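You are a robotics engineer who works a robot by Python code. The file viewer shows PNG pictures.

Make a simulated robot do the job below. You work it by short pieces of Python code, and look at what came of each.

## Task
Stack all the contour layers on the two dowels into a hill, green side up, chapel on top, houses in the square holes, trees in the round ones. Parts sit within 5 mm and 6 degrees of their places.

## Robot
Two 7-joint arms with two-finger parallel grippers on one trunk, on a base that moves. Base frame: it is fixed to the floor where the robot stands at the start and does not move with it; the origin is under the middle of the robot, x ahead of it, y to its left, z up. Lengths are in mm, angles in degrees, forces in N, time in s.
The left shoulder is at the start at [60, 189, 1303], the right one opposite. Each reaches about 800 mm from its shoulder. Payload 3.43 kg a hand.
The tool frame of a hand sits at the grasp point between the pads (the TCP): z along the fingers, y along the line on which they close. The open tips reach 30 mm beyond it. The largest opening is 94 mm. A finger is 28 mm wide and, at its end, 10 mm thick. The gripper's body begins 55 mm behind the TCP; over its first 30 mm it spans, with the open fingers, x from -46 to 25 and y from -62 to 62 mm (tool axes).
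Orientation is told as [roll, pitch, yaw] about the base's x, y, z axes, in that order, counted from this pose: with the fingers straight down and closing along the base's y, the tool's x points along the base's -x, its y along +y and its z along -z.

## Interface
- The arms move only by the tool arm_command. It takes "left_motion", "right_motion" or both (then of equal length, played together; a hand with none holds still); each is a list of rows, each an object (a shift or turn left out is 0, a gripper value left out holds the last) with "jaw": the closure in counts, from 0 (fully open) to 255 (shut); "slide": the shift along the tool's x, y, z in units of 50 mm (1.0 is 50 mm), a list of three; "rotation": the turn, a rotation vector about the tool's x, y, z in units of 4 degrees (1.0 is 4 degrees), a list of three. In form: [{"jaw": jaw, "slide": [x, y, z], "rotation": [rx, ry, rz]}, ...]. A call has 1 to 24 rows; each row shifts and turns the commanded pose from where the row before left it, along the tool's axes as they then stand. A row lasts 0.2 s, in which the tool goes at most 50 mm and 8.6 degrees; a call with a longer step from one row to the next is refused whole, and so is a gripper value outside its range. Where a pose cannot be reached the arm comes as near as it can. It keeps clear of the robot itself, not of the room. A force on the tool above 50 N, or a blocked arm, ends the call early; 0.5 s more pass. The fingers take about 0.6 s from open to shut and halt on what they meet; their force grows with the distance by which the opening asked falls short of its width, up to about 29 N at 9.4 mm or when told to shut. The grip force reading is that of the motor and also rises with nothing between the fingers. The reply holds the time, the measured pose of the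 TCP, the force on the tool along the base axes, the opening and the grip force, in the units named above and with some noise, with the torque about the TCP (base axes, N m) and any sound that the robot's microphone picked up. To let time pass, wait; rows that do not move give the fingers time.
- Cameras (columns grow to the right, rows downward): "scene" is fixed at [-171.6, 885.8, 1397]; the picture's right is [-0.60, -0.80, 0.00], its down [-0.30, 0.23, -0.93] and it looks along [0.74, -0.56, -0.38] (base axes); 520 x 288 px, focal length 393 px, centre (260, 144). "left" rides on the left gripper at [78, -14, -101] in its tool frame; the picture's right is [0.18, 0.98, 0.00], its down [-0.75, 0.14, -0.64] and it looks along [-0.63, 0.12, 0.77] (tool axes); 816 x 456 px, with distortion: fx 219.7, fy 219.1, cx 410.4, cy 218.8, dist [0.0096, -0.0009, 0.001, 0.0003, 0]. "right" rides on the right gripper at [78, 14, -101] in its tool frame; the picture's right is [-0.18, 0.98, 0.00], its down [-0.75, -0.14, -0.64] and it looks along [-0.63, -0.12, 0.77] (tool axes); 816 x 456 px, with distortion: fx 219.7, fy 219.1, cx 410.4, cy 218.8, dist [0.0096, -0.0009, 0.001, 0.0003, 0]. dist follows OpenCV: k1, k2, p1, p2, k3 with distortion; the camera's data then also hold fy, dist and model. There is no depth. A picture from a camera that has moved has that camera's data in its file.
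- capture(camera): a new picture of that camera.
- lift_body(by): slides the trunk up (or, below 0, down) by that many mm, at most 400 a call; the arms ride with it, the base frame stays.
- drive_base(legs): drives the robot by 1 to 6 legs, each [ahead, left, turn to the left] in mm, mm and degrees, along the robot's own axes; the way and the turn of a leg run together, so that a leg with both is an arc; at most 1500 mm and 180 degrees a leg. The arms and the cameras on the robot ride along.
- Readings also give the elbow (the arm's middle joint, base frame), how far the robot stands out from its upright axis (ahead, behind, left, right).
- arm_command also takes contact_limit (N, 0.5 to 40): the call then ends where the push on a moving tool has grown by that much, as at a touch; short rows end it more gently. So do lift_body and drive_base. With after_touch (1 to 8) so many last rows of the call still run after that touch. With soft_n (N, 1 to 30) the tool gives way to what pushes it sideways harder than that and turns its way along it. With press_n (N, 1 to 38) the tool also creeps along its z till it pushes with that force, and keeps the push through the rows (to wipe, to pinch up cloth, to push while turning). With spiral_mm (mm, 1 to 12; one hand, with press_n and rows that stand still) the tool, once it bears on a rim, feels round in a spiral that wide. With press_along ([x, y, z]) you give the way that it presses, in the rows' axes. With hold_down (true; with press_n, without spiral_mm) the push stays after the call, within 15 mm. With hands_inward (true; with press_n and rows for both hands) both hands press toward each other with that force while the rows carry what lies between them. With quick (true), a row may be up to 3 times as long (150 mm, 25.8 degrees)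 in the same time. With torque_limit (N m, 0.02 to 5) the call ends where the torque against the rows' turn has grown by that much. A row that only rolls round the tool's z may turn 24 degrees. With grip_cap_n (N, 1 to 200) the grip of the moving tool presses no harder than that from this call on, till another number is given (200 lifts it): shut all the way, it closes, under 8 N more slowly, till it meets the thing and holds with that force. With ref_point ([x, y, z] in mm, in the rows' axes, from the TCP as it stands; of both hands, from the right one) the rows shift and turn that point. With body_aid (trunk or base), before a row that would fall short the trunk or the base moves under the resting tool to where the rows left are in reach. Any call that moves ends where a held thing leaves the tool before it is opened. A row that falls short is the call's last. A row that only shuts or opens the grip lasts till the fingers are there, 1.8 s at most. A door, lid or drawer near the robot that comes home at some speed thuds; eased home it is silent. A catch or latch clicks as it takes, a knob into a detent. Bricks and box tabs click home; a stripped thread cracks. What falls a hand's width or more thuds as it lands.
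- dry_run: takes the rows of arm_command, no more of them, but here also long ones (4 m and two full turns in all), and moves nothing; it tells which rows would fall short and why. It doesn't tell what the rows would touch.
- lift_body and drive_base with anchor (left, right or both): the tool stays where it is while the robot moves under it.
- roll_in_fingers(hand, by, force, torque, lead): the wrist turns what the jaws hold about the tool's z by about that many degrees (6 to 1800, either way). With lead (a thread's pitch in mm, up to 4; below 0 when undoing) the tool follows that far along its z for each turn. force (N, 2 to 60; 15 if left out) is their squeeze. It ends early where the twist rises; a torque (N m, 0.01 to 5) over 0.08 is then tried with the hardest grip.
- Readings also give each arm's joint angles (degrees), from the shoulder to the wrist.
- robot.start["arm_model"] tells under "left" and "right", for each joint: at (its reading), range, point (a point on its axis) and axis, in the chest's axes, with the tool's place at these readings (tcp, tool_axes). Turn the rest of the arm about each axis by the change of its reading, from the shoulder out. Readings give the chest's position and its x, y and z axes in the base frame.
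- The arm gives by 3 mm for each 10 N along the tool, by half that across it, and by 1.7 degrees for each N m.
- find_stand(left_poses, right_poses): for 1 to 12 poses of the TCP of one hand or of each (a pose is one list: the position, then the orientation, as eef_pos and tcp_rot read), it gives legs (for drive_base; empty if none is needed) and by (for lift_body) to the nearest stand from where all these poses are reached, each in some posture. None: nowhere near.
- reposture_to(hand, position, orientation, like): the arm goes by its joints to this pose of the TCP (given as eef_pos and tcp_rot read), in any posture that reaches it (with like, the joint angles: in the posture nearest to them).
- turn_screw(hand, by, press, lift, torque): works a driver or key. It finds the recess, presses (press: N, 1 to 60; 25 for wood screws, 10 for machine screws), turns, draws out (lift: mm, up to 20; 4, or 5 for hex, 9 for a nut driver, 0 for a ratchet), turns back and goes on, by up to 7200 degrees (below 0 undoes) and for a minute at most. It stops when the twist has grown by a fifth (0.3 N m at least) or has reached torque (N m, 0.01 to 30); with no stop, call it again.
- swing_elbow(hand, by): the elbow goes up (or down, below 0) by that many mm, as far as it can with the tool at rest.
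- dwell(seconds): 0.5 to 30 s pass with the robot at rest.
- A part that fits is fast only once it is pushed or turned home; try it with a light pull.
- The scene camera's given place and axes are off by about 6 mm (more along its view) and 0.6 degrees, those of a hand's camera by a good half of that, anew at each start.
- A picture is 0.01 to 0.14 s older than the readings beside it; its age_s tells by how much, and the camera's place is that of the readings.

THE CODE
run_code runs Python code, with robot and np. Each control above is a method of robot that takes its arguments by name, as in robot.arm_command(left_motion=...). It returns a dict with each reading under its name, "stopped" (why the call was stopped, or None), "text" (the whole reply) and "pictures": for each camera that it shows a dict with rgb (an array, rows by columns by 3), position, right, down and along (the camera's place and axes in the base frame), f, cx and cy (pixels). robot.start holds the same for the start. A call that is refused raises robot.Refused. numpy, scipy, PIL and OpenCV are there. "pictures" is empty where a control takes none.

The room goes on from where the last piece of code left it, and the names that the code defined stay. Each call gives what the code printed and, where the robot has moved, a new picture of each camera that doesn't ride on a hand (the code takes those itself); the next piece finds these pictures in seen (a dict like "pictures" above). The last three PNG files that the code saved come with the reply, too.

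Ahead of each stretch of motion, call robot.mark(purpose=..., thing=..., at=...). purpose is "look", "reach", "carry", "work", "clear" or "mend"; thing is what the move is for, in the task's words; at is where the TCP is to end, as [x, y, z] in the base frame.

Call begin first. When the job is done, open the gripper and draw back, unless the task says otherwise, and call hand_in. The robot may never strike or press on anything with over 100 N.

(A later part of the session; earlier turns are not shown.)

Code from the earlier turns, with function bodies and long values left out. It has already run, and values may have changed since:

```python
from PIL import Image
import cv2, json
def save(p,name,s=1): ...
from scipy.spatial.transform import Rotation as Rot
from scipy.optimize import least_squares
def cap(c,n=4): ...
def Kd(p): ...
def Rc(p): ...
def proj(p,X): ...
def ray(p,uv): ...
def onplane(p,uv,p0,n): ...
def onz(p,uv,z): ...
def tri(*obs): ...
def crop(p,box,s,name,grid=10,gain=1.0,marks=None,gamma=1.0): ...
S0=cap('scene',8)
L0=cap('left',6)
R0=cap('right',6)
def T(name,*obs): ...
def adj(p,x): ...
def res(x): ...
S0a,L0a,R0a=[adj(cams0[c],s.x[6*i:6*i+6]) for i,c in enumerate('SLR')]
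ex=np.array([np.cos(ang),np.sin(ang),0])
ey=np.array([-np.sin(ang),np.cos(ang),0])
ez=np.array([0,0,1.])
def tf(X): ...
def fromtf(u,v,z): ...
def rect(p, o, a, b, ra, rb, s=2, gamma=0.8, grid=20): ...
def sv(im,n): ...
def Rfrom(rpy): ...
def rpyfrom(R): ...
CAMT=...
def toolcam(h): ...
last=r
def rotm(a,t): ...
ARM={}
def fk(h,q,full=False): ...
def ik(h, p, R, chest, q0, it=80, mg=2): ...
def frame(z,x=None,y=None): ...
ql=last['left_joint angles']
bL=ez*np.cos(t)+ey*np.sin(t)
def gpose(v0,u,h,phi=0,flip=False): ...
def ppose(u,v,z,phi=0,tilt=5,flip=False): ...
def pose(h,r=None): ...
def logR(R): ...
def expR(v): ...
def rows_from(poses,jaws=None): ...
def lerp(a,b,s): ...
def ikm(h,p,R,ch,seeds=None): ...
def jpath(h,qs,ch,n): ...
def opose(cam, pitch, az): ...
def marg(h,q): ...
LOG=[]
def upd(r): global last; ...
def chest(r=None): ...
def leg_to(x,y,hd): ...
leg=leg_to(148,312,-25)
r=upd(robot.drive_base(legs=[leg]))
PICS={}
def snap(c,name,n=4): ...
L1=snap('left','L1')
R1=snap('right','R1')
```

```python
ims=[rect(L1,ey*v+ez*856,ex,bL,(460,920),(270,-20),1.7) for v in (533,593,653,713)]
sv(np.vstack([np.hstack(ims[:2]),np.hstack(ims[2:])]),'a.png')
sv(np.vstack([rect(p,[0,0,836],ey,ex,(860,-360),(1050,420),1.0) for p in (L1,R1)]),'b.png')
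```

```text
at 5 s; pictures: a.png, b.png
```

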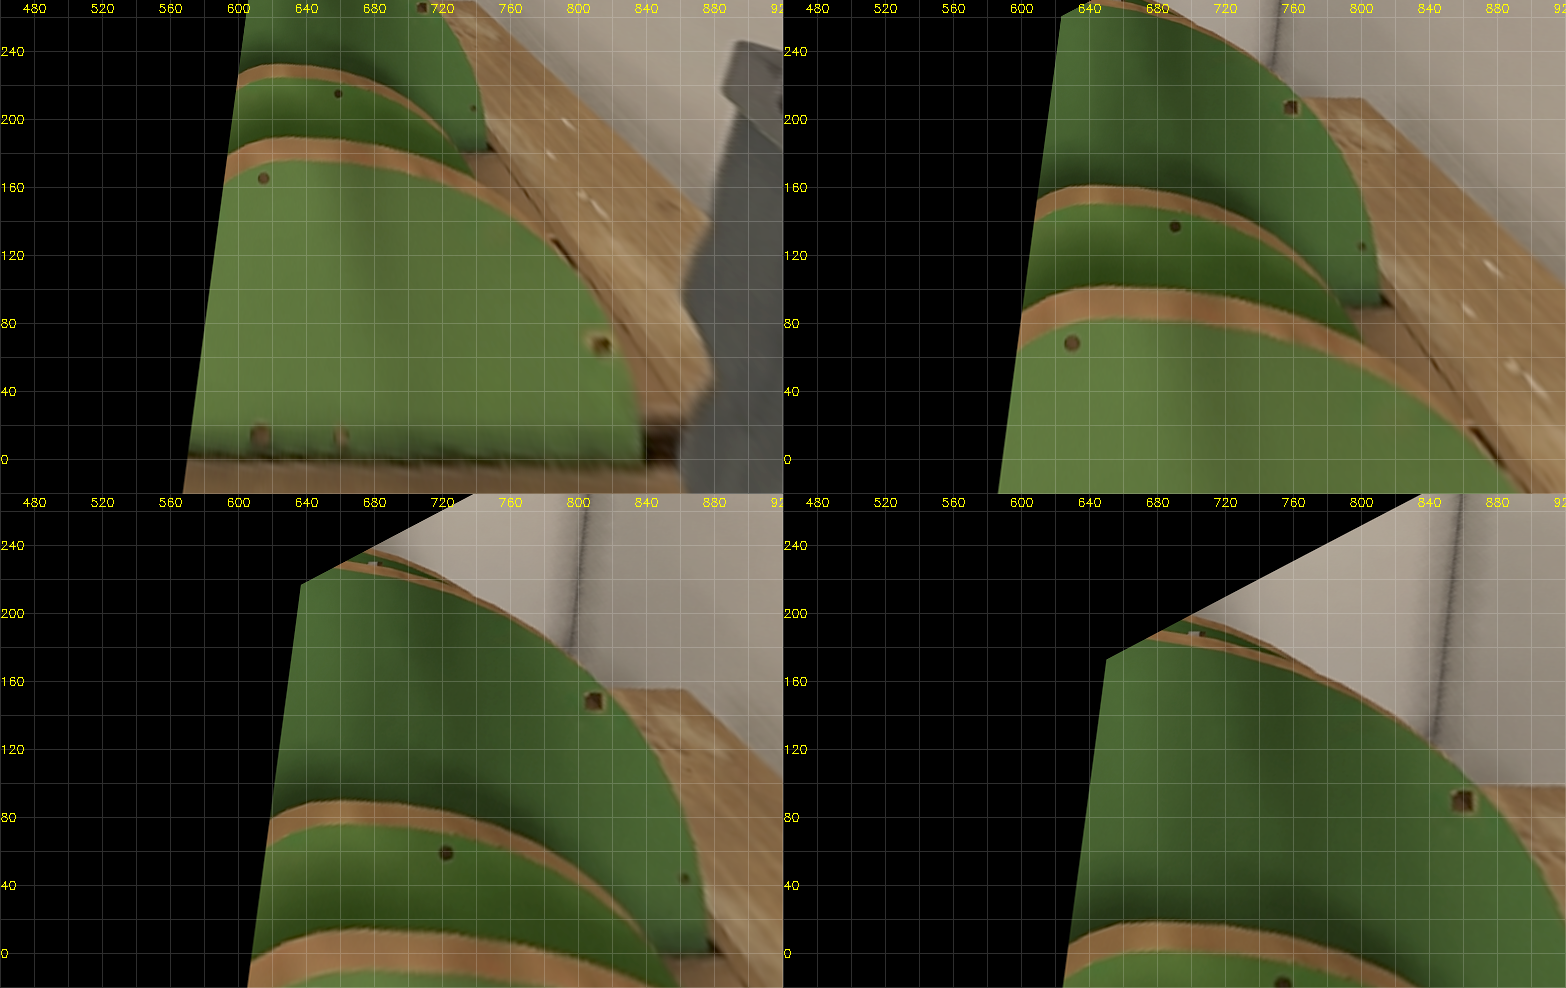

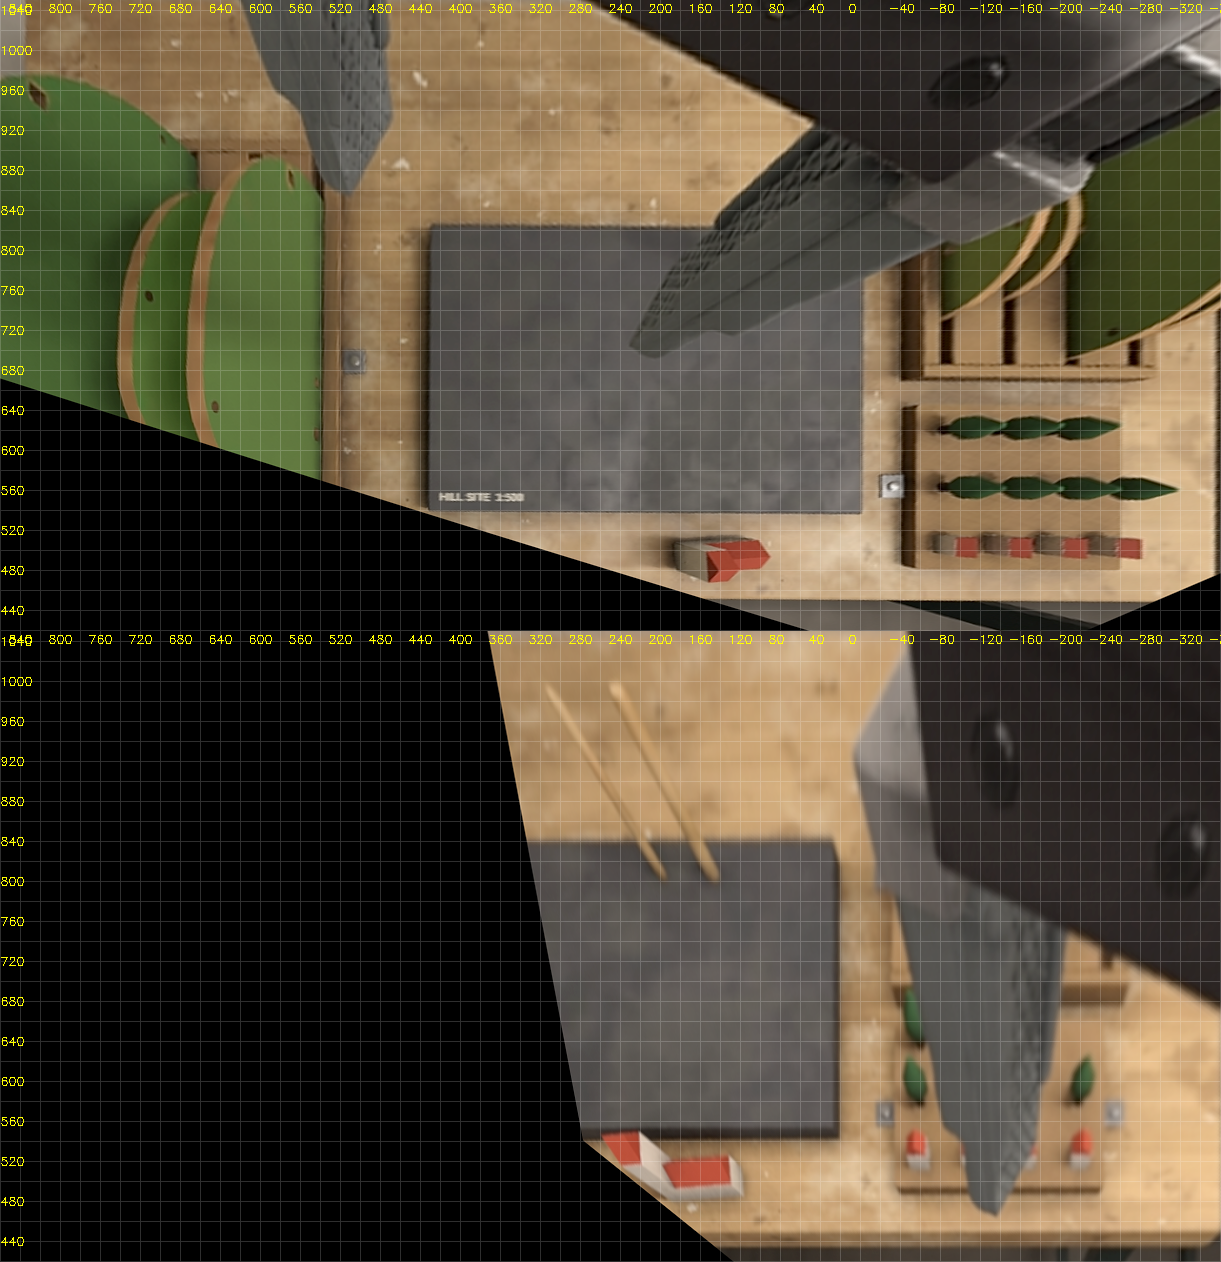

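```python
from scipy.ndimage import gaussian_filter1d
def plen(a,b,v=40.,w=7.):
    return max(np.linalg.norm(b[0]-a[0])/v,np.degrees(np.linalg.norm(logR(a[1].T@b[1])))/w)
def dense(way,smooth=0.8,v=40.,w=7.):
    D=[way[0]]
    for a,b in zip(way[:-1],way[1:]):
        n=max(1,int(round(plen(a,b,v,w)*10)));D+=[lerp(a,b,s) for s in np.linspace(0,1,n+1)[1:]]
    if smooth and len(way)>2 and len(D)>4:
        Pp=np.array([d[0] for d in D]);Q=Rot.from_matrix(np.array([d[1] for d in D])).as_quat()
        for i in range(1,len(Q)):
            if Q[i]@Q[i-1]<0:Q[i]*=-1
        A=np.c_[Pp,Q];k=len(A)-1
        E=np.vstack([2*A[0]-A[k:0:-1],A,2*A[-1]-A[-2::-1]]);E=gaussian_filter1d(E,min(smooth*10,k/4),axis=0,mode='nearest')[k:2*k+1]
        E[0]=A[0];E[-1]=A[-1]
        D=[(e[:3],Rot.from_quat(e[3:]).as_matrix()) for e in E]
    return D
def nrows(D,v=40.,w=7.):
    L=sum(plen(a,b,v,w) for a,b in zip(D[:-1],D[1:]));return int(np.ceil(L+(2 if L>2 else 1)))
def sample(D,n,v=40.,w=7.,ease=(1,1)):
    s=np.r_[0,np.cumsum([plen(a,b,v,w)+1e-9 for a,b in zip(D[:-1],D[1:])])]
    i=np.arange(n)+.5;vel=np.ones(n)
    if ease[0]:vel=np.minimum(vel,i/2.)
    if ease[1]:vel=np.minimum(vel,(n-i)/2.)
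    t=np.r_[0,np.cumsum(vel)];t=t/t[-1]*s[-1];out=[]
    for x in t:
        k=min(np.searchsorted(s,x,side='right')-1,len(D)-2);out.append(lerp(D[k],D[k+1],(x-s[k])/(s[k+1]-s[k])))
    return out
def jawc(mm): return int(round(np.clip(255*(1-mm/94.),0,255)))
def build(ways,jaws={},n=None,v=40.,w=7.,smooth=.8,ease=(1,1)):
    Ds={h:dense([pose(h)]+list(wy),smooth,v,w) for h,wy in ways.items()}
    n=n or max(nrows(D,v,w) for D in Ds.values())
    out={};PS={}
    for h,D in Ds.items():
        PS[h]=sample(D,n,v,w,ease);j=None
        if h in jaws:
            j0=jawc(last[h+'_grip_width']);j1=jaws[h];m=max(1,int(n*.6));j=[j0+(j1-j0)*min(1,(i+1)/m) for i in range(n)]
        out[h+'_motion']=rows_from(PS[h],j)
    return out,PS
def show(r,hs=('left','right')):
    print('t',r['time'],'stopped',r['stopped'],'chest',r['chest position'])
    for h in hs: print(' ',h,r[h+'_eef_pos'],'uvz',tf(np.array(r[h+'_eef_pos']))[0],r[h+'_tcp_rot'],'F',r[h+'_force'],r.get(h+'_mean force'),'T',r[h+'_wrist_torque'],'w',r[h+'_grip_width'],r[h+'_finger_force'],'q',r[h+'_joint angles'])
    known=('time','left_','right_','trunk','robot x','stands','chest')
    for l in r['text'].split('\n'):
        if not l.startswith(known):print('  >>',l)
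def run(m,**k):
    n=len(next(iter(m.values())))
    ch=int(np.ceil(n/24));cuts=[int(round(i*n/ch)) for i in range(ch+1)]
    for a,b in zip(cuts[:-1],cuts[1:]):
        r=upd(robot.arm_command(**{h:v[a:b] for h,v in m.items()},**k))
        if r['stopped']:break
    show(r,[h[:-7] for h in m]);return r
def dry(m):
    n=len(next(iter(m.values())))
    print(n,'rows:',robot.dry_run(**{h:v[:24] for h,v in m.items()})['text'])
def track(h,PS_,pr=True):
    q=last[h+'_joint angles'];c=chest();out=[]
    for p,R in PS_:
        q,e1,e2=ik(h,p,R,c,q,it=25);out.append(np.r_[q,e1,e2])
    out=np.array(out)
    if pr:print(out.round(0))
    return out
# ---- coarse world model for clearance checks
def outline(u0,u1,ua,H,n=40):
    t=np.linspace(0,np.pi/2,n//2);e=0.85
    a=np.c_[ua-(ua-u0)*np.cos(t)**e,-15+(H+15)*np.sin(t)**e];b=np.c_[ua+(u1-ua)*np.sin(t)**e,-15+(H+15)*np.abs(np.cos(t))**e]
    return np.vstack([a,b])
LAY={'A':(538,outline(532,840,635,176),1),'B':(598,outline(552,820,645,150),1),'C':(658,outline(495,880,620,229),1),'D':(718,outline(515,862,630,203),1),
     'G':(-66,outline(728,868,812,68),-1),'H':(-126,outline(748,850,800,42),-1),'E':(-186,outline(687,905,820,120),-1),'F':(-246,outline(708,888,815,94),-1)}
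def laypts(k,step=8):
    v0,O,sg=LAY[k];g=np.array([(a,b) for a in np.arange(O[:,0].min(),O[:,0].max(),step) for b in np.arange(-15,O[:,1].max(),step) if cv2.pointPolygonTest(O.astype(np.float32),(float(a),float(b)),False)>=0]);g=np.vstack([g,O])
    t=np.radians(7*sg);b=ez*np.cos(t)+ey*np.sin(t);n=np.cross(b,ex)
    X=g[:,:1]*ex+ey*v0+ez*856+g[:,1:]*b;return np.vstack([X+5*n,X-5*n])
def boxpts(u,v,z,st=6):
    g=np.array(np.meshgrid(*[np.linspace(a,b,max(1,int((b-a)/st)+2) if b>a else 1) for a,b in (u,v,z)])).reshape(3,-1).T
    return g[:,:1]*ex+g[:,1:2]*ey+g[:,2:]*ez
OBS={k:laypts(k) for k in LAY}
OBS['dowels']=np.vstack([boxpts((768,778),(121,131),(854,950)),boxpts((769,777),(170,178),(854,950))])
OBS['chapel']=np.vstack([boxpts((475,510),(110,186),(836,870)),boxpts((475,508),(163,186),(836,906))])
OBS['trees']=boxpts((485,630),(-230,-55),(898,898),10)
OBS['board']=boxpts((535,806),(12,428),(854,854),10)
OBS['table']=boxpts((446,1035),(-360,835),(836,836),12)
OBS['racks']=np.vstack([boxpts((478,895),(512,745),(857,857),10),boxpts((665,930),(-272,-40),(857,857),10)])
OBS['wall']=boxpts((1040,1040),(-400,900),(836,1500),25)
def handboxes(h,w):
    s=-1 if h=='left' else 1;a=w/2
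    return {'f1':((-14,14),(a,a+10),(3,30)),'f2':((-14,14),(-a-10,-a),(3,30)),'f1b':((-16,14),(a,a+16),(-55,3)),'f2b':((-16,14),(-a-16,-a),(-55,3)),
      'body':((-46,25),(-max(48,a+16),max(48,a+16)),(-102,-55)),'wrist':((-38,38),(-38,38),(-165,-100)),'wrist2':((-50,50),(-50,50),(-250,-165)),'cam':((35,104),(s*15-17,s*15+17),(-130,-92))}
def boxd(X,B):
    B=np.array(B,float);d=np.maximum(B[:,0]-X,X-B[:,1]);return np.linalg.norm(np.maximum(d,0),axis=1)+np.minimum(d.max(1),0)
from scipy.spatial import cKDTree
def handpts(h,P_,w):
    out=[]
    for B in handboxes(h,w).values():
        out.append(np.array(np.meshgrid(*[np.linspace(a,b,int((b-a)/10)+2) for a,b in B])).reshape(3,-1).T)
    return np.vstack(out)@P_[1].T+P_[0]
def clear(h,PS_,w,held=None,skip=(),extra={},lim=40):
    O={k:v for k,v in {**OBS,**extra}.items() if k not in skip};res={}
    ps=[PS_[0]]+[lerp(a,b,s) for a,b in zip(PS_[:-1],PS_[1:]) for s in (.5,1)]
    tr=cKDTree(held) if held is not None else None
    for i,(p,R) in enumerate(ps):
        for k,X in O.items():
            Y=(X-p)@R;Y=Y[np.linalg.norm(Y,axis=1)<420]
            if not len(Y):continue
            for b,B in handboxes(h,w).items():
                d=boxd(Y,B).min()
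                if d<res.get((k,'hand'),(1e9,))[0]:res[(k,'hand')]=(round(d,1),i/2,b)
            if tr is not None:
                d=tr.query(Y,distance_upper_bound=lim)[0].min()
                if d<res.get((k,'held'),(1e9,))[0]:res[(k,'held')]=(round(d,1),i/2)
    print(h,{k:tuple(map(lambda x:x if isinstance(x,str) else float(x),v)) for k,v in res.items() if v[0]<lim})
gC=gpose(658,700,203);preC=(gC[0]+bL*62,gC[1])
OBSP=opose((738,212,1150),22,2)
a=pose('left');b=pose('right')
m,PS=build({'left':[(np.array([650,620,1165.]),lerp(a,preC,.75)[1]),preC],'right':[(np.array([560,-30,1110.]),lerp(b,OBSP,.55)[1]),OBSP]},{'left':jawc(42),'right':jawc(36)})
print(preC[0],OBSP[0]);dry(m);clear('left',PS['left'],60);clear('right',PS['right'],60);_=track('right',PS['right']);_=track('left',PS['left'])
```

```text
[ 665.44  723.67 1119.02] [ 765.56  134.91 1051.11]
16 rows: every row is in reach
left {('C', 'hand'): (17.5, 14.0, 'f1'), ('D', 'hand'): (31.4, 16.0, 'f1')}
right {}
[[ 32.  19.  22. 106.  -0.  33. -32.   0.   0.]
 [ 30.  21.  20. 107.   1.  32. -30.   0.   0.]
 [ 26.  22.  19. 107.   3.  32. -24.   0.   0.]
 [ 21.  24.  17. 107.   7.  31. -17.   0.   0.]
 [ 16.  26.  16. 106.  10.  30. -10.   0.   0.]
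 [ 11.  28.  15. 104.  12.  30.  -3.   0.   0.]
 [  7.  31.  14. 102.  15.  29.   4.   0.   0.]
 [  2.  34.  13.  99.  16.  28.  12.   0.   0.]
 [ -2.  37.  12.  95.  17.  28.  20.   0.   0.]
 [ -6.  40.  11.  91.  17.  27.  29.   0.   0.]
 [-10.  44.  10.  86.  16.  26.  38.   0.   0.]
 [-14.  49.  10.  81.  14.  26.  48.   0.   0.]
 [-17.  53.   8.  74.  11.  27.  58.   0.   0.]
 [-20.  59.   7.  66.   8.  29.  69.   0.   0.]
 [-23.  66.   5.  56.   4.  32.  79.   0.   0.]
 [-25.  73.   3.  47.   1.  36.  86.   0.   0.]
 [-26.  75.   2.  43.   1.  38.  89.   0.   0.]]
[[ 20.  20.   9. 115.  -0.  36. -20.   0.   0.]
 [ 21.  20.  10. 114.   0.  37. -21.   0.   0.]
 [ 24.  20.  10. 114.   1.  37. -22.   0.   0.]
 [ 28.  20.  10. 113.   2.  37. -25.   0.   0.]
 [ 32.  21.  10. 112.   3.  38. -27.   0.   0.]
 [ 35.  22.  10. 111.   4.  38. -29.   0.   0.]
 [ 39.  23.  10. 109.   4.  39. -30.   0.   0.]
 [ 42.  25.   9. 107.   5.  40. -32.   0.   0.]
 [ 45.  26.   9. 105.   6.  42. -33.   0.   0.]
 [ 48.  28.   8. 103.   6.  43. -34.   0.   0.]
 [ 51.  31.   8. 100.   7.  44. -35.   0.   0.]
 [ 53.  33.   8.  97.   7.  45. -36.   0.   0.]
 [ 56.  36.   7.  94.   7.  46. -37.   0.   0.]
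 [ 58.  39.   7.  90.   7.  47. -38.   0.   0.]
 [ 60.  42.   7.  87.   7.  48. -38.   0.   0.]
 [ 61.  45.   6.  84.   7.  50. -39.   0.   0.]
 [ 62.  45.   6.  82.   8.  50. -39.   0.   0.]]
at 5 s; pictures: scene
```

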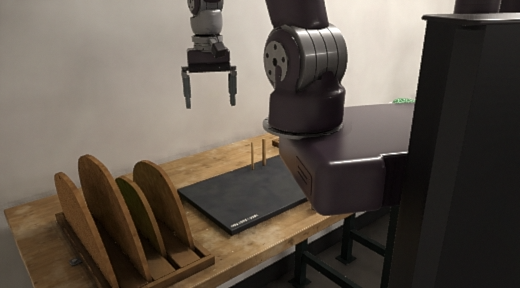

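```python
m,PS=build({'left':[(np.array([655,670,1165.]),lerp(a,preC,.85)[1]),preC],'right':[(np.array([560,-30,1110.]),lerp(b,OBSP,.55)[1]),OBSP]},{'left':jawc(42),'right':jawc(36)})
clear('left',PS['left'],50)
robot.mark(purpose='reach',thing='largest contour layer',at=list(preC[0]))
run(m)
L2=snap('left','L2');R2=snap('right','R2',8);S2=snap('scene','S2')
save(L2,'l.png',2);save(R2,'r.png',2)
print(preC[0],rpyfrom(preC[1]),OBSP[0],rpyfrom(OBSP[1]))
```

```text
left {('C', 'hand'): (20.1, 14.5, 'f1'), ('D', 'hand'): (34.0, 16.0, 'f1')}
t 9.2 stopped None chest [148.4, 318.4, 1302.1]
  left [663.3, 723.8, 1119.5] uvz [ 697.87  690.53 1119.5 ] [-6.9, 0.2, 2.6] F [-0.4, 1.1, 0.7] None T [0.01, -0.02, -0.02] w 42.3 0.0 q [61.9, 45.4, 4.7, 84.4, 7.4, 49.6, -39.2]
  right [762.5, 132.0, 1049.9] uvz [ 768.04   94.59 1049.9 ] [21.9, -0.1, -88.1] F [-0.1, 0.7, 0.7] None T [0.01, -0.02, 0.02] w 36.1 0.1 q [-26.0, 73.4, 3.3, 44.2, 0.5, 37.0, 88.5]
  >> left joints allow a turn about the tool's z of: [130.0, -210.0]
  >> right joints allow a turn about the tool's z of: [80.0, -260.0]
[ 665.44  723.67 1119.02] [-7.   0.   2.8] [ 765.56  134.91 1051.11] [ 22.   0. -88.]
at 9 s; pictures: scene, l.png, r.png
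```

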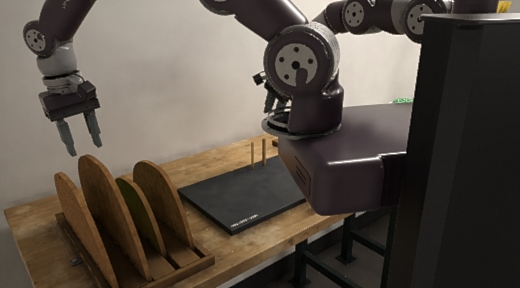

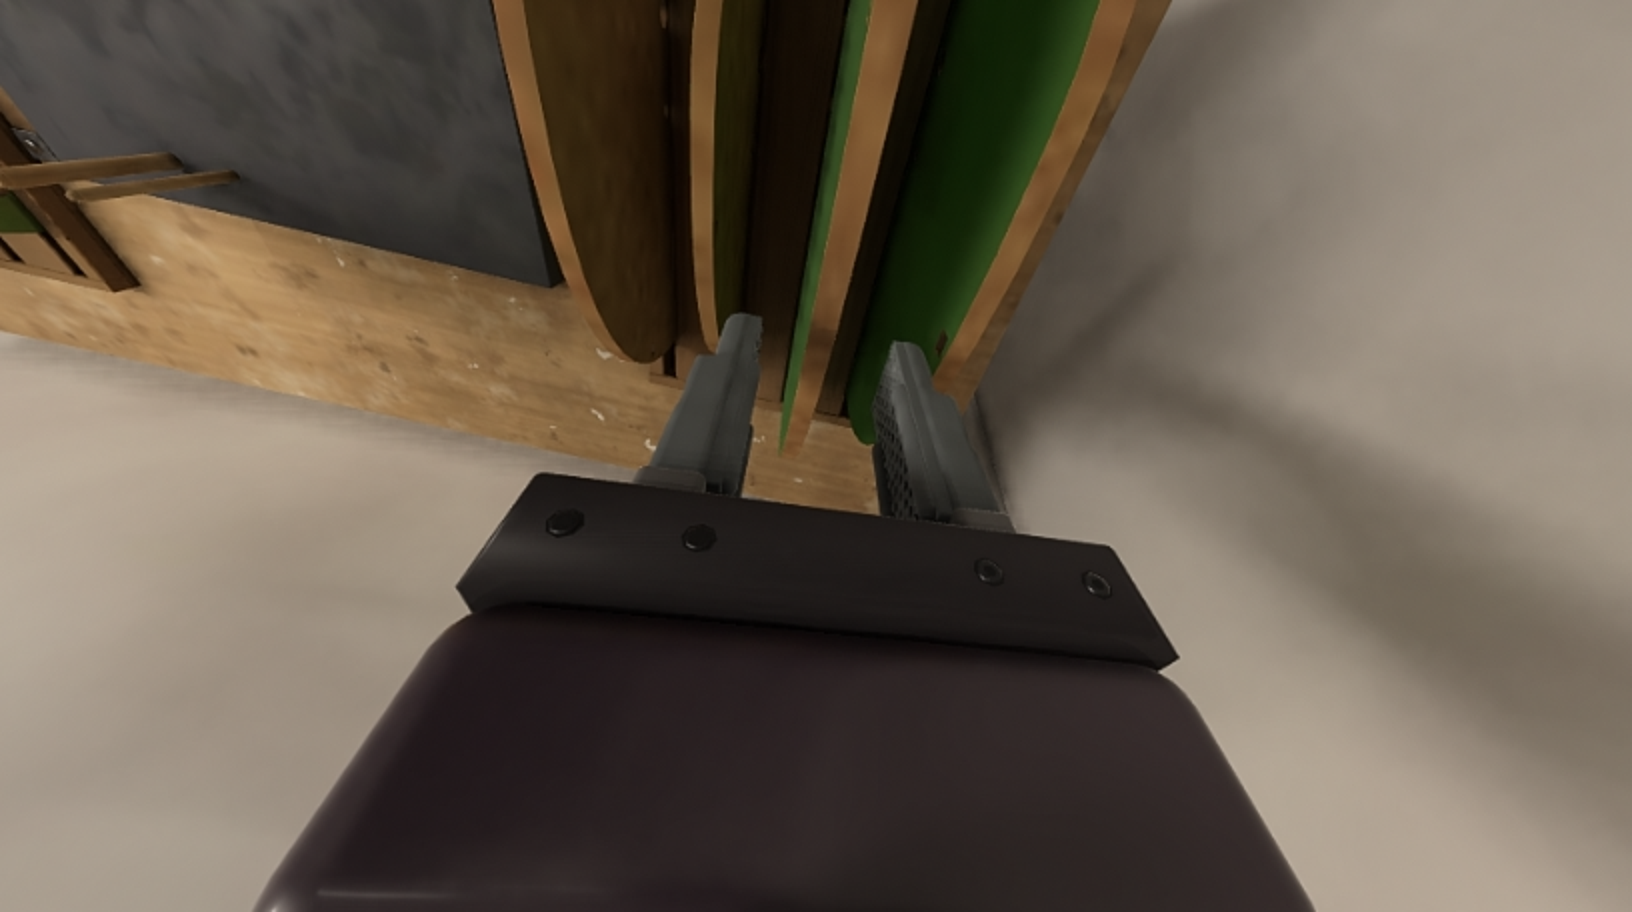

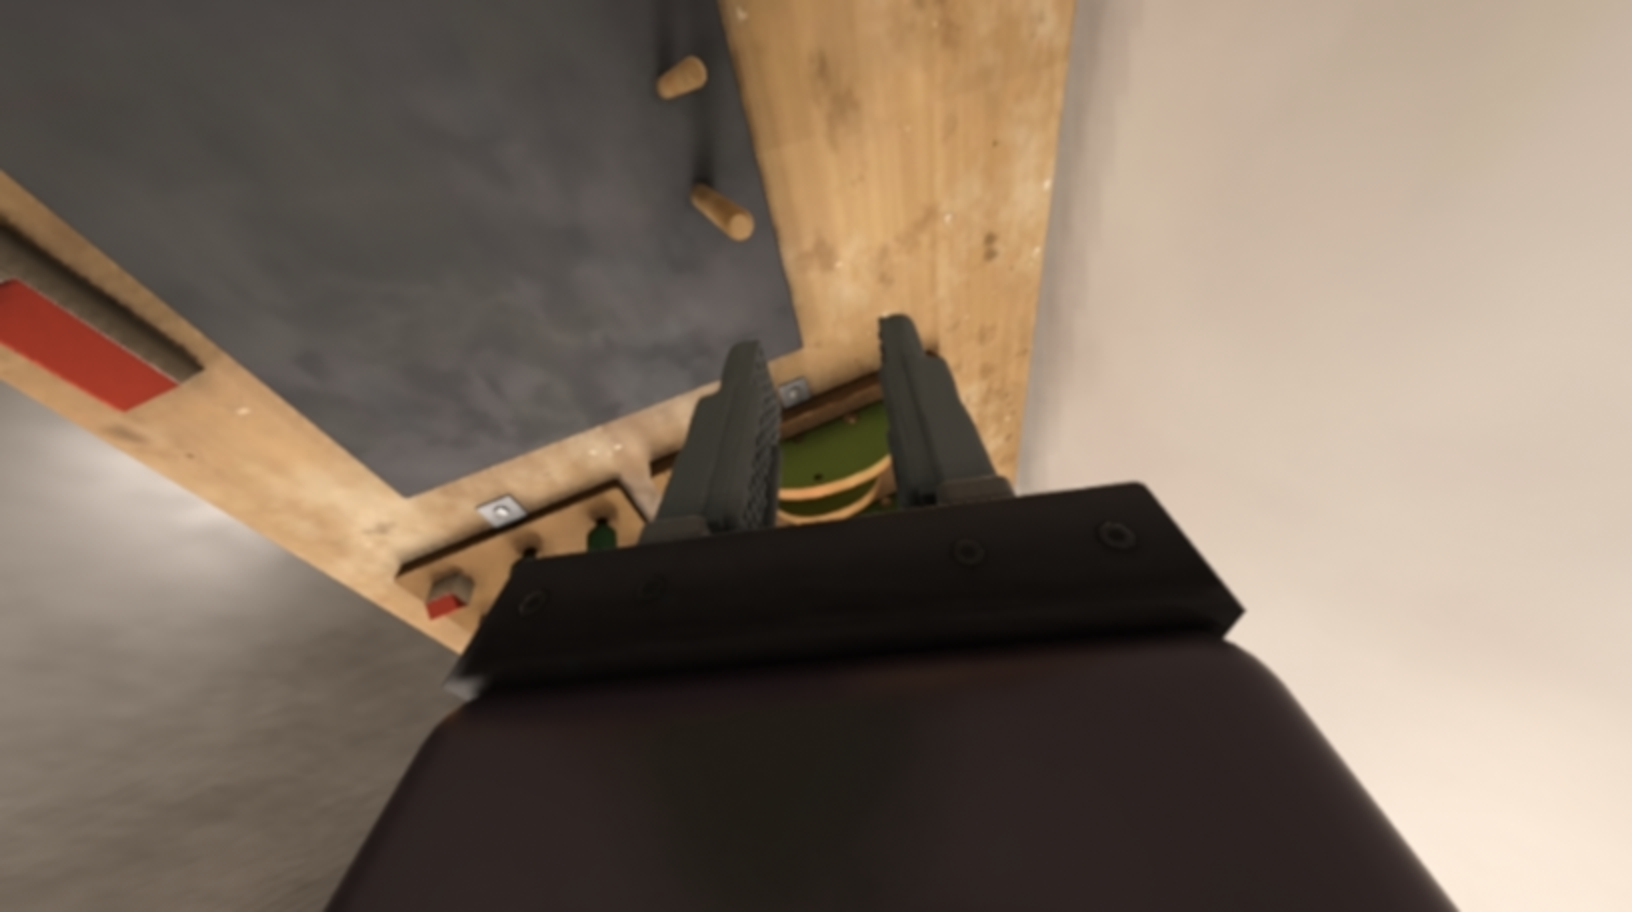

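```python
for n,p in PICS.items():
    if p['cam']!='scene':
        P_=pose(p['cam'],p['r']);print(n,P_[1].T@(p['position']-P_[0]),(Rc(p)@P_[1]).ravel()*1000)
CAL={c:np.zeros(6) for c in ('left','right','scene')};PER={}
def adjc(p,x):
    q=dict(p);M=Rc(p);q['position']=p['position']+M.T@x[:3]
    M=expR(np.radians(x[3:6])).T@M;q['right'],q['down'],q['along']=M;return q
def cal(p): return adjc(p,CAL[p['cam']])
def fproj(p,X):
    c=(X-p['position'])@Rc(p).T; K,d=Kd(p)
    x=c[...,0]/c[...,2];y=c[...,1]/c[...,2];r2=x*x+y*y;f=1+d[0]*r2+d[1]*r2*r2
    u=K[0,0]*(x*f+2*d[2]*x*y+d[3]*(r2+2*x*x))+K[0,2];v=K[1,1]*(y*f+d[2]*(r2+2*y*y)+2*d[3]*x*y)+K[1,2]
    bad=(c[...,2]<=1)|(r2>8)
    return np.stack([np.where(bad,-99,u),np.where(bad,-99,v)],-1)
proj=lambda p,X: fproj(p,np.atleast_2d(np.array(X,float)))
for n,(c,pa) in {'S0':('scene',S0a),'L0':('left',L0a),'R0':('right',R0a)}.items():
    p=PICS[n];M=Rc(p);CAL[c]=np.r_[M@(pa['position']-p['position']),np.degrees(logR(M@Rc(pa).T))]
print(CAL)
crop(R2,(310,15,400,135),10,'a.png',grid=5)
crop(L2,(0,60,140,120),10,'b.png',grid=5)
sv(np.vstack([rect(cal(p),[0,0,836],ey,ex,(860,-360),(1050,420),1.0) for p in (L2,R2)]),'c.png')
```

```text
L0 [  76.78  -14.3  -101.67] [ 183.52  983.01    1.14 -753.8   141.47 -641.69 -630.95  116.9   766.96]
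R0 [ 79.75  13.67 -99.5 ] [-182.51  983.2     2.58 -751.82 -137.87 -644.79 -633.6  -119.62  764.36]
L1 [  75.62  -14.94 -100.04] [ 184.22  982.88    1.16 -753.14  141.92 -642.37 -631.54  117.47  766.39]
R1 [  78.34   13.77 -100.16] [-187.36  982.29    0.84 -752.86 -143.05 -642.44 -630.94 -121.    766.33]
L2 [  77.75  -14.66 -100.4 ] [ 183.13  983.09    0.12 -752.8   140.31 -643.12 -632.26  117.69  765.77]
R2 [ 77.63  15.44 -99.89] [-183.66  982.99   -0.66 -752.67 -141.06 -643.11 -632.26 -117.62  765.77]
{'left': array([ 1.19, -0.91, -1.22,  0.38, -0.03, -0.21]), 'right': array([-0.29,  0.28,  1.43,  0.36, -0.27,  0.26]), 'scene': array([ 0.14, -2.96,  1.3 ,  0.48,  0.09,  0.05])}
at 9 s; pictures: a.png, b.png, c.png
```

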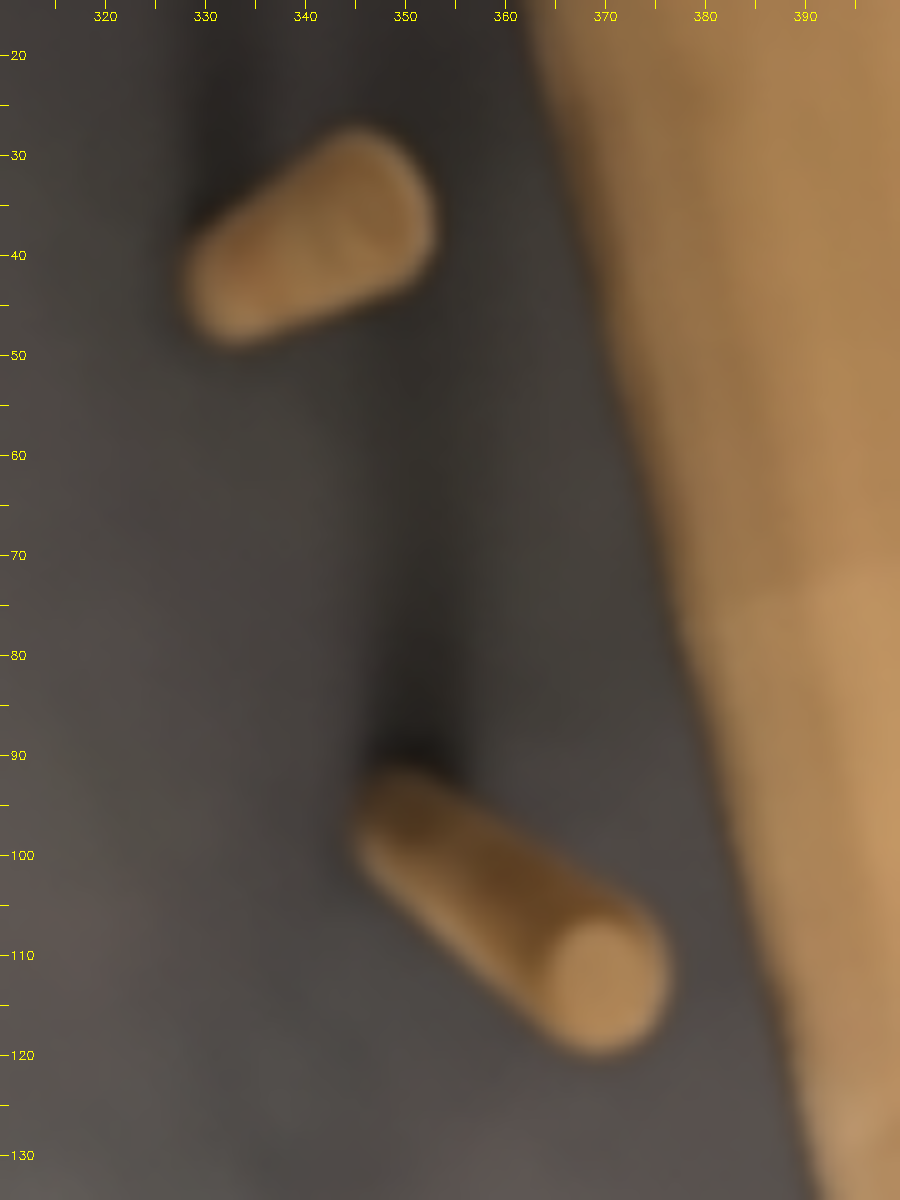

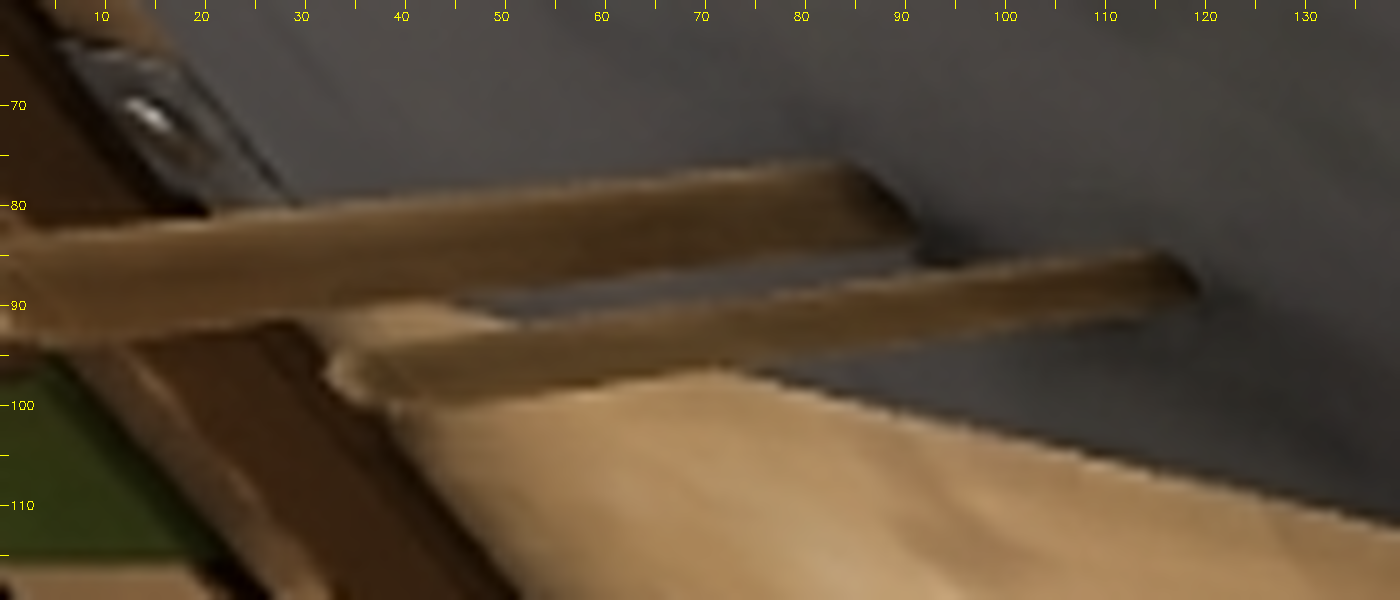

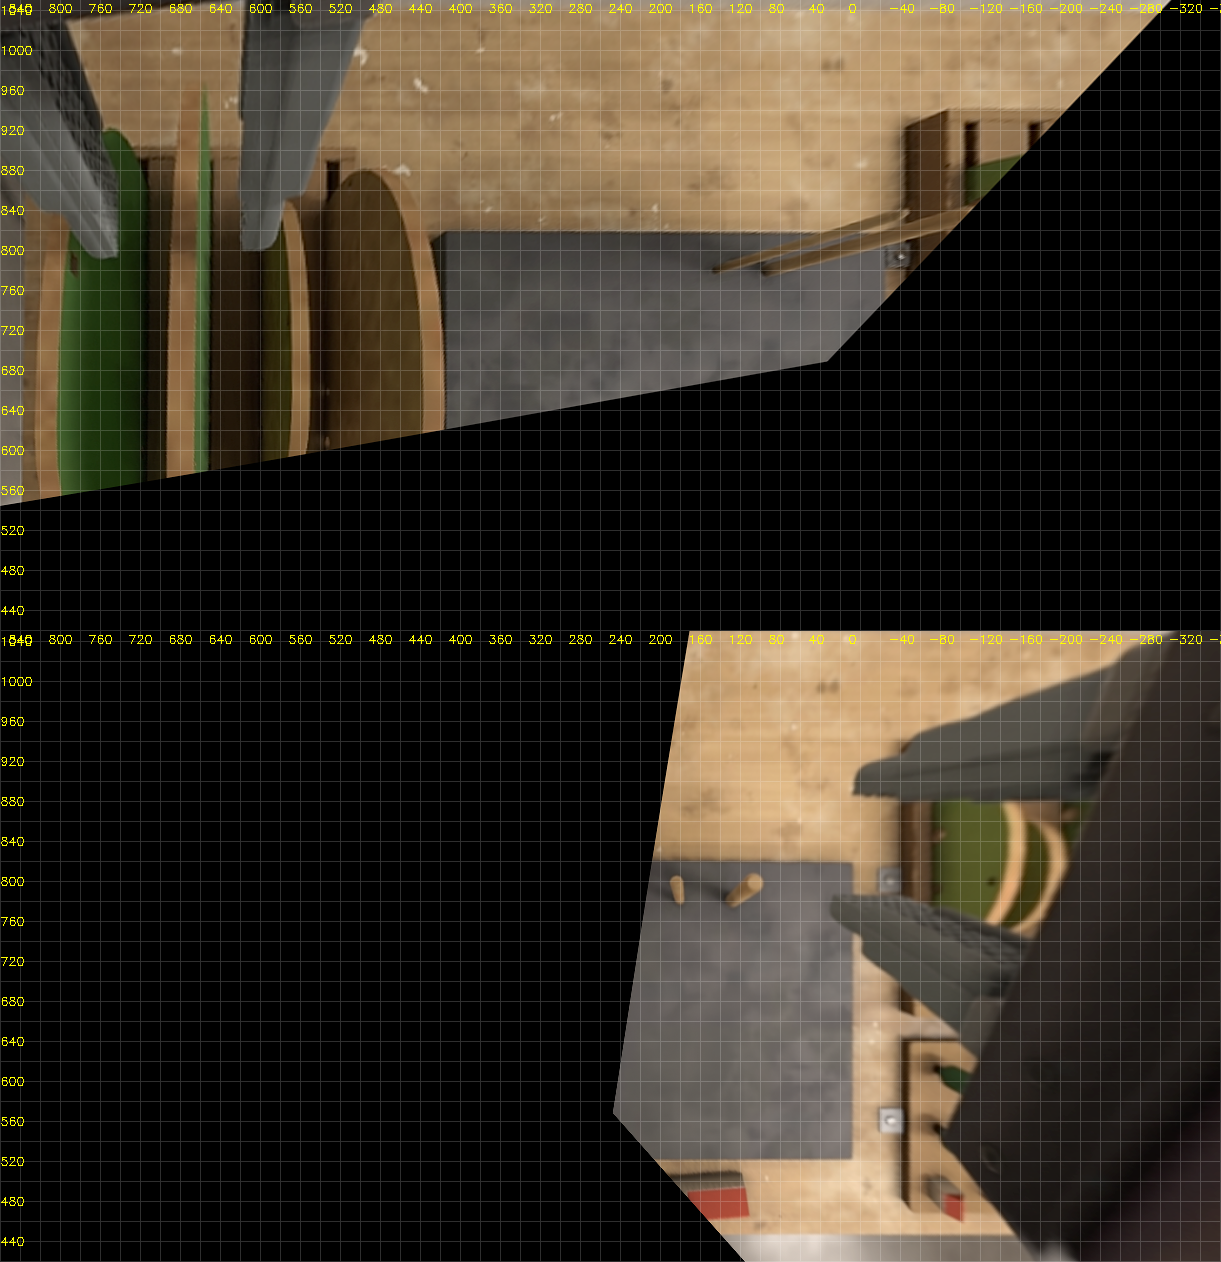

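```python
def gray(im): return cv2.cvtColor(im,cv2.COLOR_RGB2GRAY).astype(np.float32)
def handmask(p):
    M=np.zeros(p['rgb'].shape[:2],np.uint8)
    if p['cam']=='scene':return M
    h=p['cam'];P_=pose(h,p['r']);pc=cal(p)
    for k,B in handboxes(h,p['r'][h+'_grip_width']).items():
        if k in('cam','wrist','wrist2'):continue
        X=np.array(np.meshgrid(*B)).reshape(3,-1).T@P_[1].T+P_[0];uv=proj(pc,X);uv=uv[uv[:,0]!=-99]
        cv2.fillConvexPoly(M,cv2.convexHull(uv.astype(np.int32)),1)
    cv2.fillConvexPoly(M,np.array([[228,295],[590,320],[680,456],[110,456]] if h=='left' else [[222,340],[620,300],[740,456],[150,456]]),1)
    return cv2.dilate(M,np.ones((9,9),np.uint8))
def objmask(p,keys):
    M=np.zeros(p['rgb'].shape[:2],np.uint8);pc=cal(p)
    for X in keys:
        uv=proj(pc,X);uv=uv[uv[:,0]!=-99]
        if len(uv)>2:cv2.fillConvexPoly(M,cv2.convexHull(np.clip(uv,-3000,3000).astype(np.int32)),1)
    return cv2.dilate(M,np.ones((3,3),np.uint8))
BL={'chapel':boxpts((473,512),(108,188),(836,906),40),'tray':boxpts((480,638),(-245,-42),(836,898),200),'rl':boxpts((476,897),(510,747),(836,857),500),'rr':boxpts((663,932),(-274,-38),(836,857),500),'d1':boxpts((768,778),(121,131),(854,950)),'d2':boxpts((769,777),(170,178),(854,950))}
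BOARD=boxpts((533,808),(10,430),(836,854),500)
def planeimg(p,z,occ):
    U=np.arange(440,1040.);V=np.arange(-370,845.)
    X=U[:,None,None]*ex+V[None,:,None]*ey+z*ez;uv=fproj(cal(p),X).astype(np.float32)
    bad=handmask(p)|objmask(p,occ)
    if 'extra' in p: bad|=p['extra']
    ok=cv2.remap(1-bad,uv[...,0],uv[...,1],cv2.INTER_NEAREST,borderValue=0)>0
    g=cv2.remap(np.log(gray(p['rgb'])+10),uv[...,0],uv[...,1],cv2.INTER_CUBIC)
    reg=((U>450)&(U<1028))[:,None]&((V>-355)&(V<830))[None] if z<845 else ((U>539)&(U<802))[:,None]&((V>16)&(V<424))[None]
    ok&=reg;w=ok.astype(np.float32)
    bl=lambda s:cv2.GaussianBlur(g*w,(0,0),s)/(cv2.GaussianBlur(w,(0,0),s)+1e-6)
    du=np.linalg.norm(np.gradient(uv,axis=0),axis=2);dv=np.linalg.norm(np.gradient(uv,axis=1),axis=2)
    return (bl(1.5)-bl(7))*w,ok,np.minimum(du,dv)
def match(names,occ,pairs=None,hw=18,sr=9):
    out=[]
    for z in (836,854):
        I={n:planeimg(PICS[n],z,occ(n)+([BOARD] if z<845 else [])) for n in names}
        for i,a in enumerate(names):
            for b in names[i+1:]:
                if pairs and not pairs(a,b):continue
                ok=cv2.erode((I[a][1]&I[b][1]&(I[a][2]>.22)&(I[b][2]>.22)).astype(np.uint8),np.ones((2*hw+1,2*hw+1),np.uint8))
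                for r_ in range(hw+sr,600-hw-sr,14):
                    for c_ in range(hw+sr,1215-hw-sr,22):
                        if not ok[r_,c_]:continue
                        C=cv2.matchTemplate(I[b][0][r_-hw-sr:r_+hw+sr+1,c_-hw-sr:c_+hw+sr+1],I[a][0][r_-hw:r_+hw+1,c_-hw:c_+hw+1],cv2.TM_CCOEFF_NORMED)
                        k=np.unravel_index(C.argmax(),C.shape)
                        if C[k]<.75 or min(k)==0 or max(k)==2*sr:continue
                        Z=C[k[0]-1:k[0]+2,k[1]-1:k[1]+2];H=np.array([[Z[0,1]+Z[2,1]-2*Z[1,1],(Z[2,2]+Z[0,0]-Z[0,2]-Z[2,0])/4],[0,Z[1,0]+Z[1,2]-2*Z[1,1]]]);H[1,0]=H[0,1]
                        if np.linalg.eigvalsh(-H).min()<.02:continue
                        d=np.array(k)-sr-np.linalg.solve(H,[(Z[2,1]-Z[0,1])/2,(Z[1,2]-Z[1,0])/2])
                        out.append((a,b,z,proj(cal(PICS[a]),fromtf(440+r_,-370+c_,z))[0],proj(cal(PICS[b]),fromtf(440+r_+d[0],-370+c_+d[1],z))[0]))
    return out
occ0=lambda n:list(BL.values())+[OBS[k] for k in LAY]
names=['S0','L0','R0','L1','R1','L2','R2']
MT=match(names,occ0)
from collections import Counter
print(Counter((m[0],m[1],m[2]) for m in MT))
def BA(MT,names,sp=1.,sr=.1,pr=True):
    G={}
    for a,b,z,ua,ub in MT:G.setdefault((a,b,z),[]).append(np.r_[ua,ub])
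    G={k:np.array(v) for k,v in G.items()}
    N={}
    def nrm(p,uv): return ray(p,uv)@Rc(p).T
    for (a,b,z),v in G.items():N[(a,b,z)]=(nrm(PICS[a],v[:,:2]),nrm(PICS[b],v[:,2:]))
    hn=[n for n in names if PICS[n]['cam']!='scene']
    def cams(x):
        C={c:x[6*i:6*i+6] for i,c in enumerate(('left','right','scene'))};out={}
        for n in names:
            p=adjc(PICS[n],C[PICS[n]['cam']])
            if n in hn:i=20+6*hn.index(n);p=adjc(p,x[i:i+6])
            out[n]=(p['position'],Rc(p))
        return out
    def res(x):
        cs=cams(x);r=[]
        for (a,b,z),(na,nb) in N.items():
            zz=x[18] if z<845 else x[19];X=[]
            for n,v in((a,na),(b,nb)):
                o,M=cs[n];v=v@M;X.append(o+v*((zz-o[2])/v[:,2])[:,None])
            r.append((X[0]-X[1])[:,:2].ravel()/(1.0 if 'S' in a+b else .6)/max(1,(len(na)/15)**.5))
        pri=np.r_[x[:3]/2.5,x[3:6]/.3,x[6:9]/2.5,x[9:12]/.3,x[12:15]/5,x[15:18]/.5,(x[20:].reshape(-1,6)/np.r_[[sp]*3,[sr]*3]).ravel()]
        return np.r_[np.concatenate(r),pri]
    x0=np.r_[CAL['left'],CAL['right'],CAL['scene'],836,854,np.zeros(6*len(hn))]
    s=least_squares(res,x0,loss='soft_l1',f_scale=1.)
    if pr:
        print('cost',s.cost,'rms',np.sqrt(np.mean(s.fun**2)));print(s.x[:18].reshape(3,6),s.x[18:20]);print(hn);print(s.x[20:].reshape(-1,6))
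        print('sd',np.sqrt(np.diag(np.linalg.inv(s.jac.T@s.jac)))[:20])
    return s.x,hn
x,hn=BA(MT,names,.1,.01);x,hn=BA(MT,names,1.,.1)
```

```text
Counter({('L1', 'L2', 836): 131, ('R0', 'R1', 854): 60, ('L1', 'R2', 854): 54, ('S0', 'L0', 836): 26, ('L1', 'L2', 854): 22, ('S0', 'L0', 854): 18, ('R1', 'L2', 836): 17, ('L2', 'R2', 836): 17, ('R1', 'R2', 836): 16, ('L0', 'R0', 854): 14, ('L0', 'R1', 854): 13, ('R0', 'R1', 836): 12, ('L0', 'L1', 836): 11, ('L1', 'R1', 836): 11, ('L0', 'R2', 836): 7, ('L0', 'R1', 836): 6, ('R0', 'L2', 836): 5, ('R0', 'R2', 836): 5, ('S0', 'R1', 836): 4, ('L1', 'R2', 836): 4, ('S0', 'R0', 854): 4, ('S0', 'R1', 854): 4, ('L0', 'L1', 854): 4, ('S0', 'L1', 836): 3, ('S0', 'R2', 836): 2, ('L0', 'R0', 836): 2, ('S0', 'R2', 854): 1, ('L0', 'R2', 854): 1, ('R0', 'L1', 854): 1, ('L2', 'R2', 854): 1})
cost 115.18934633578603 rms 0.6928978662017591
[[-1.1   0.48 -2.22 -0.1   0.15 -0.33]
 [-2.83  2.39  5.16  0.15  0.24  0.3 ]
 [ 1.04 -7.13  3.68  0.5  -0.15  0.08]] [839.47 859.2 ]
['L0', 'R0', 'L1', 'R1', 'L2', 'R2']
[[ 0.06 -0.15  0.05  0.01  0.01  0.01]
 [-0.04  0.04  0.07 -0.   -0.05  0.14]
 [-0.07  0.23 -0.06 -0.02 -0.02 -0.  ]
 [ 0.05 -0.02 -0.21  0.    0.01 -0.  ]
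 [ 0.01 -0.01  0.    0.    0.   -0.01]
 [-0.01 -0.01  0.04  0.    0.   -0.01]]
sd [0.59 0.95 1.37 0.05 0.03 0.04 0.43 0.68 1.34 0.03 0.03 0.04 2.03 2.01 1.82 0.08 0.1  0.04 1.37 1.39]
cost 79.60758348109354 rms 0.45128234722873833
[[-0.18  0.26 -1.87 -0.14  0.15 -0.27]
 [-2.11  1.25  3.83  0.11  0.14  0.36]
 [-0.24 -6.63  2.88  0.5  -0.12  0.14]] [838.98 858.85]
['L0', 'R0', 'L1', 'R1', 'L2', 'R2']
[[-0.54 -0.38  0.12 -0.01  0.07  0.05]
 [ 0.06  0.28  0.06  0.02 -0.05  0.14]
 [ 0.52  0.01 -0.32 -0.03 -0.08 -0.01]
 [ 0.18 -0.09 -0.38 -0.01  0.01 -0.02]
 [-0.01  0.43 -0.05  0.02  0.02 -0.07]
 [-0.57 -0.    0.82  0.    0.06 -0.04]]
sd [1.59 1.72 2.35 0.09 0.1  0.11 1.35 1.52 2.41 0.07 0.09 0.11 2.85 2.76 3.07 0.09 0.12 0.06 2.58 2.56]
at 9 s; pictures: none, as the robot has not moved
```

```python
def setcal(x,hn):
    for i,c in enumerate(('left','right','scene')):CAL[c]=x[6*i:6*i+6].copy()
    for i,n in enumerate(hn):PICS[n]['per']=x[20+6*i:26+6*i].copy()
def cal(p):
    q=adjc(p,CAL[p['cam']]);return adjc(q,p['per']) if 'per' in p else q
setcal(x,hn)
def over(p,lines,box,s,name,gamma=.8,grid=10,cols=None):
    x0,y0,x1,y1=box;crop(p,box,s,name,grid=grid,gamma=gamma);im=np.array(Image.open(name))
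    for i,X in enumerate(lines):
        uv=proj(p,X);uv=uv[uv[:,0]!=-99];q=((uv-[x0,y0]+.5)*s*16).astype(np.int32)
        col=(cols[i] if cols else [(255,0,255),(0,255,255),(255,255,0),(255,0,0)][i%4])
        if len(q)==1:cv2.circle(im,tuple(int(v) for v in q[0]),32,col,-1,cv2.LINE_AA,4)
        elif len(q):cv2.polylines(im,[q],False,col,1,cv2.LINE_AA,4)
    sv(im,name)
def layline(k,side,lean=7,dv=0):
    v0,O,sg=LAY[k];t=np.radians(lean*sg);b=ez*np.cos(t)+ey*np.sin(t);n=np.cross(b,ex)
    return O[:,:1]*ex+ey*(v0+dv)+ez*856+O[:,1:]*b+side*n
over(cal(L2),[layline(k,s) for k in 'ABCD' for s in(-5,5)],(230,0,600,260),4,'a.png')
# triangulate small holes that two pictures show
print(tf(tri((cal(L1),(631.8,177.6)),(cal(L0),(0,0)))[0]) if 0 else '')
X,e=tri((cal(S0),(100,169.7)),(cal(L0),(624.2,296.6)));print(tf(X),e)
X,e=tri((cal(L2),(35,97)),(cal(R2),(346.3,35)),(cal(S0),(251.3,142)),(cal(R0),(736.5,266)));print('thin top',tf(X),e)
X,e=tri((cal(L2),(114,87.5)),(cal(R2),(333,42.5)),(cal(S0),(252,169)),(cal(R0),(690.5,234.5)));print('thin base',tf(X),e)
X,e=tri((cal(R2),(370,112.7)),(cal(S0),(263,138.7)),(cal(R0),(709.5,269.5)),(cal(R1),(738,221.5)));print('thick top',tf(X),e)
X,e=tri((cal(L2),(84.5,79.5)),(cal(R2),(350,96.5)),(cal(S0),(263.2,164.8)),(cal(R0),(666,238)));print('thick base',tf(X),e)
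```

```text
[[ 612.65  687.1  1072.05]] [array([-0., -0.]), array([-0. , -0.1])]
thin top [[777.9  176.44 951.77]] [array([1.3, 1. ]), array([-0.4, -0.7]), array([0.5, 0. ]), array([0.4, 0. ])]
thin base [[778.59 175.57 859.84]] [array([2.5, 0.2]), array([-0.4,  1.2]), array([ 0.1, -0.6]), array([0.2, 0.1])]
thick top [[778.04 128.79 952.04]] [array([-0.8, -2.1]), array([ 0.3, -0.3]), array([-0.8,  0.1]), array([ 0.1, -0.1])]
thick base [[778.18 127.64 859.4 ]] [array([2.2, 0.9]), array([0.4, 1.1]), array([ 0.3, -0.3]), array([ 0.8, -0.2])]
at 9 s; pictures: a.png
```

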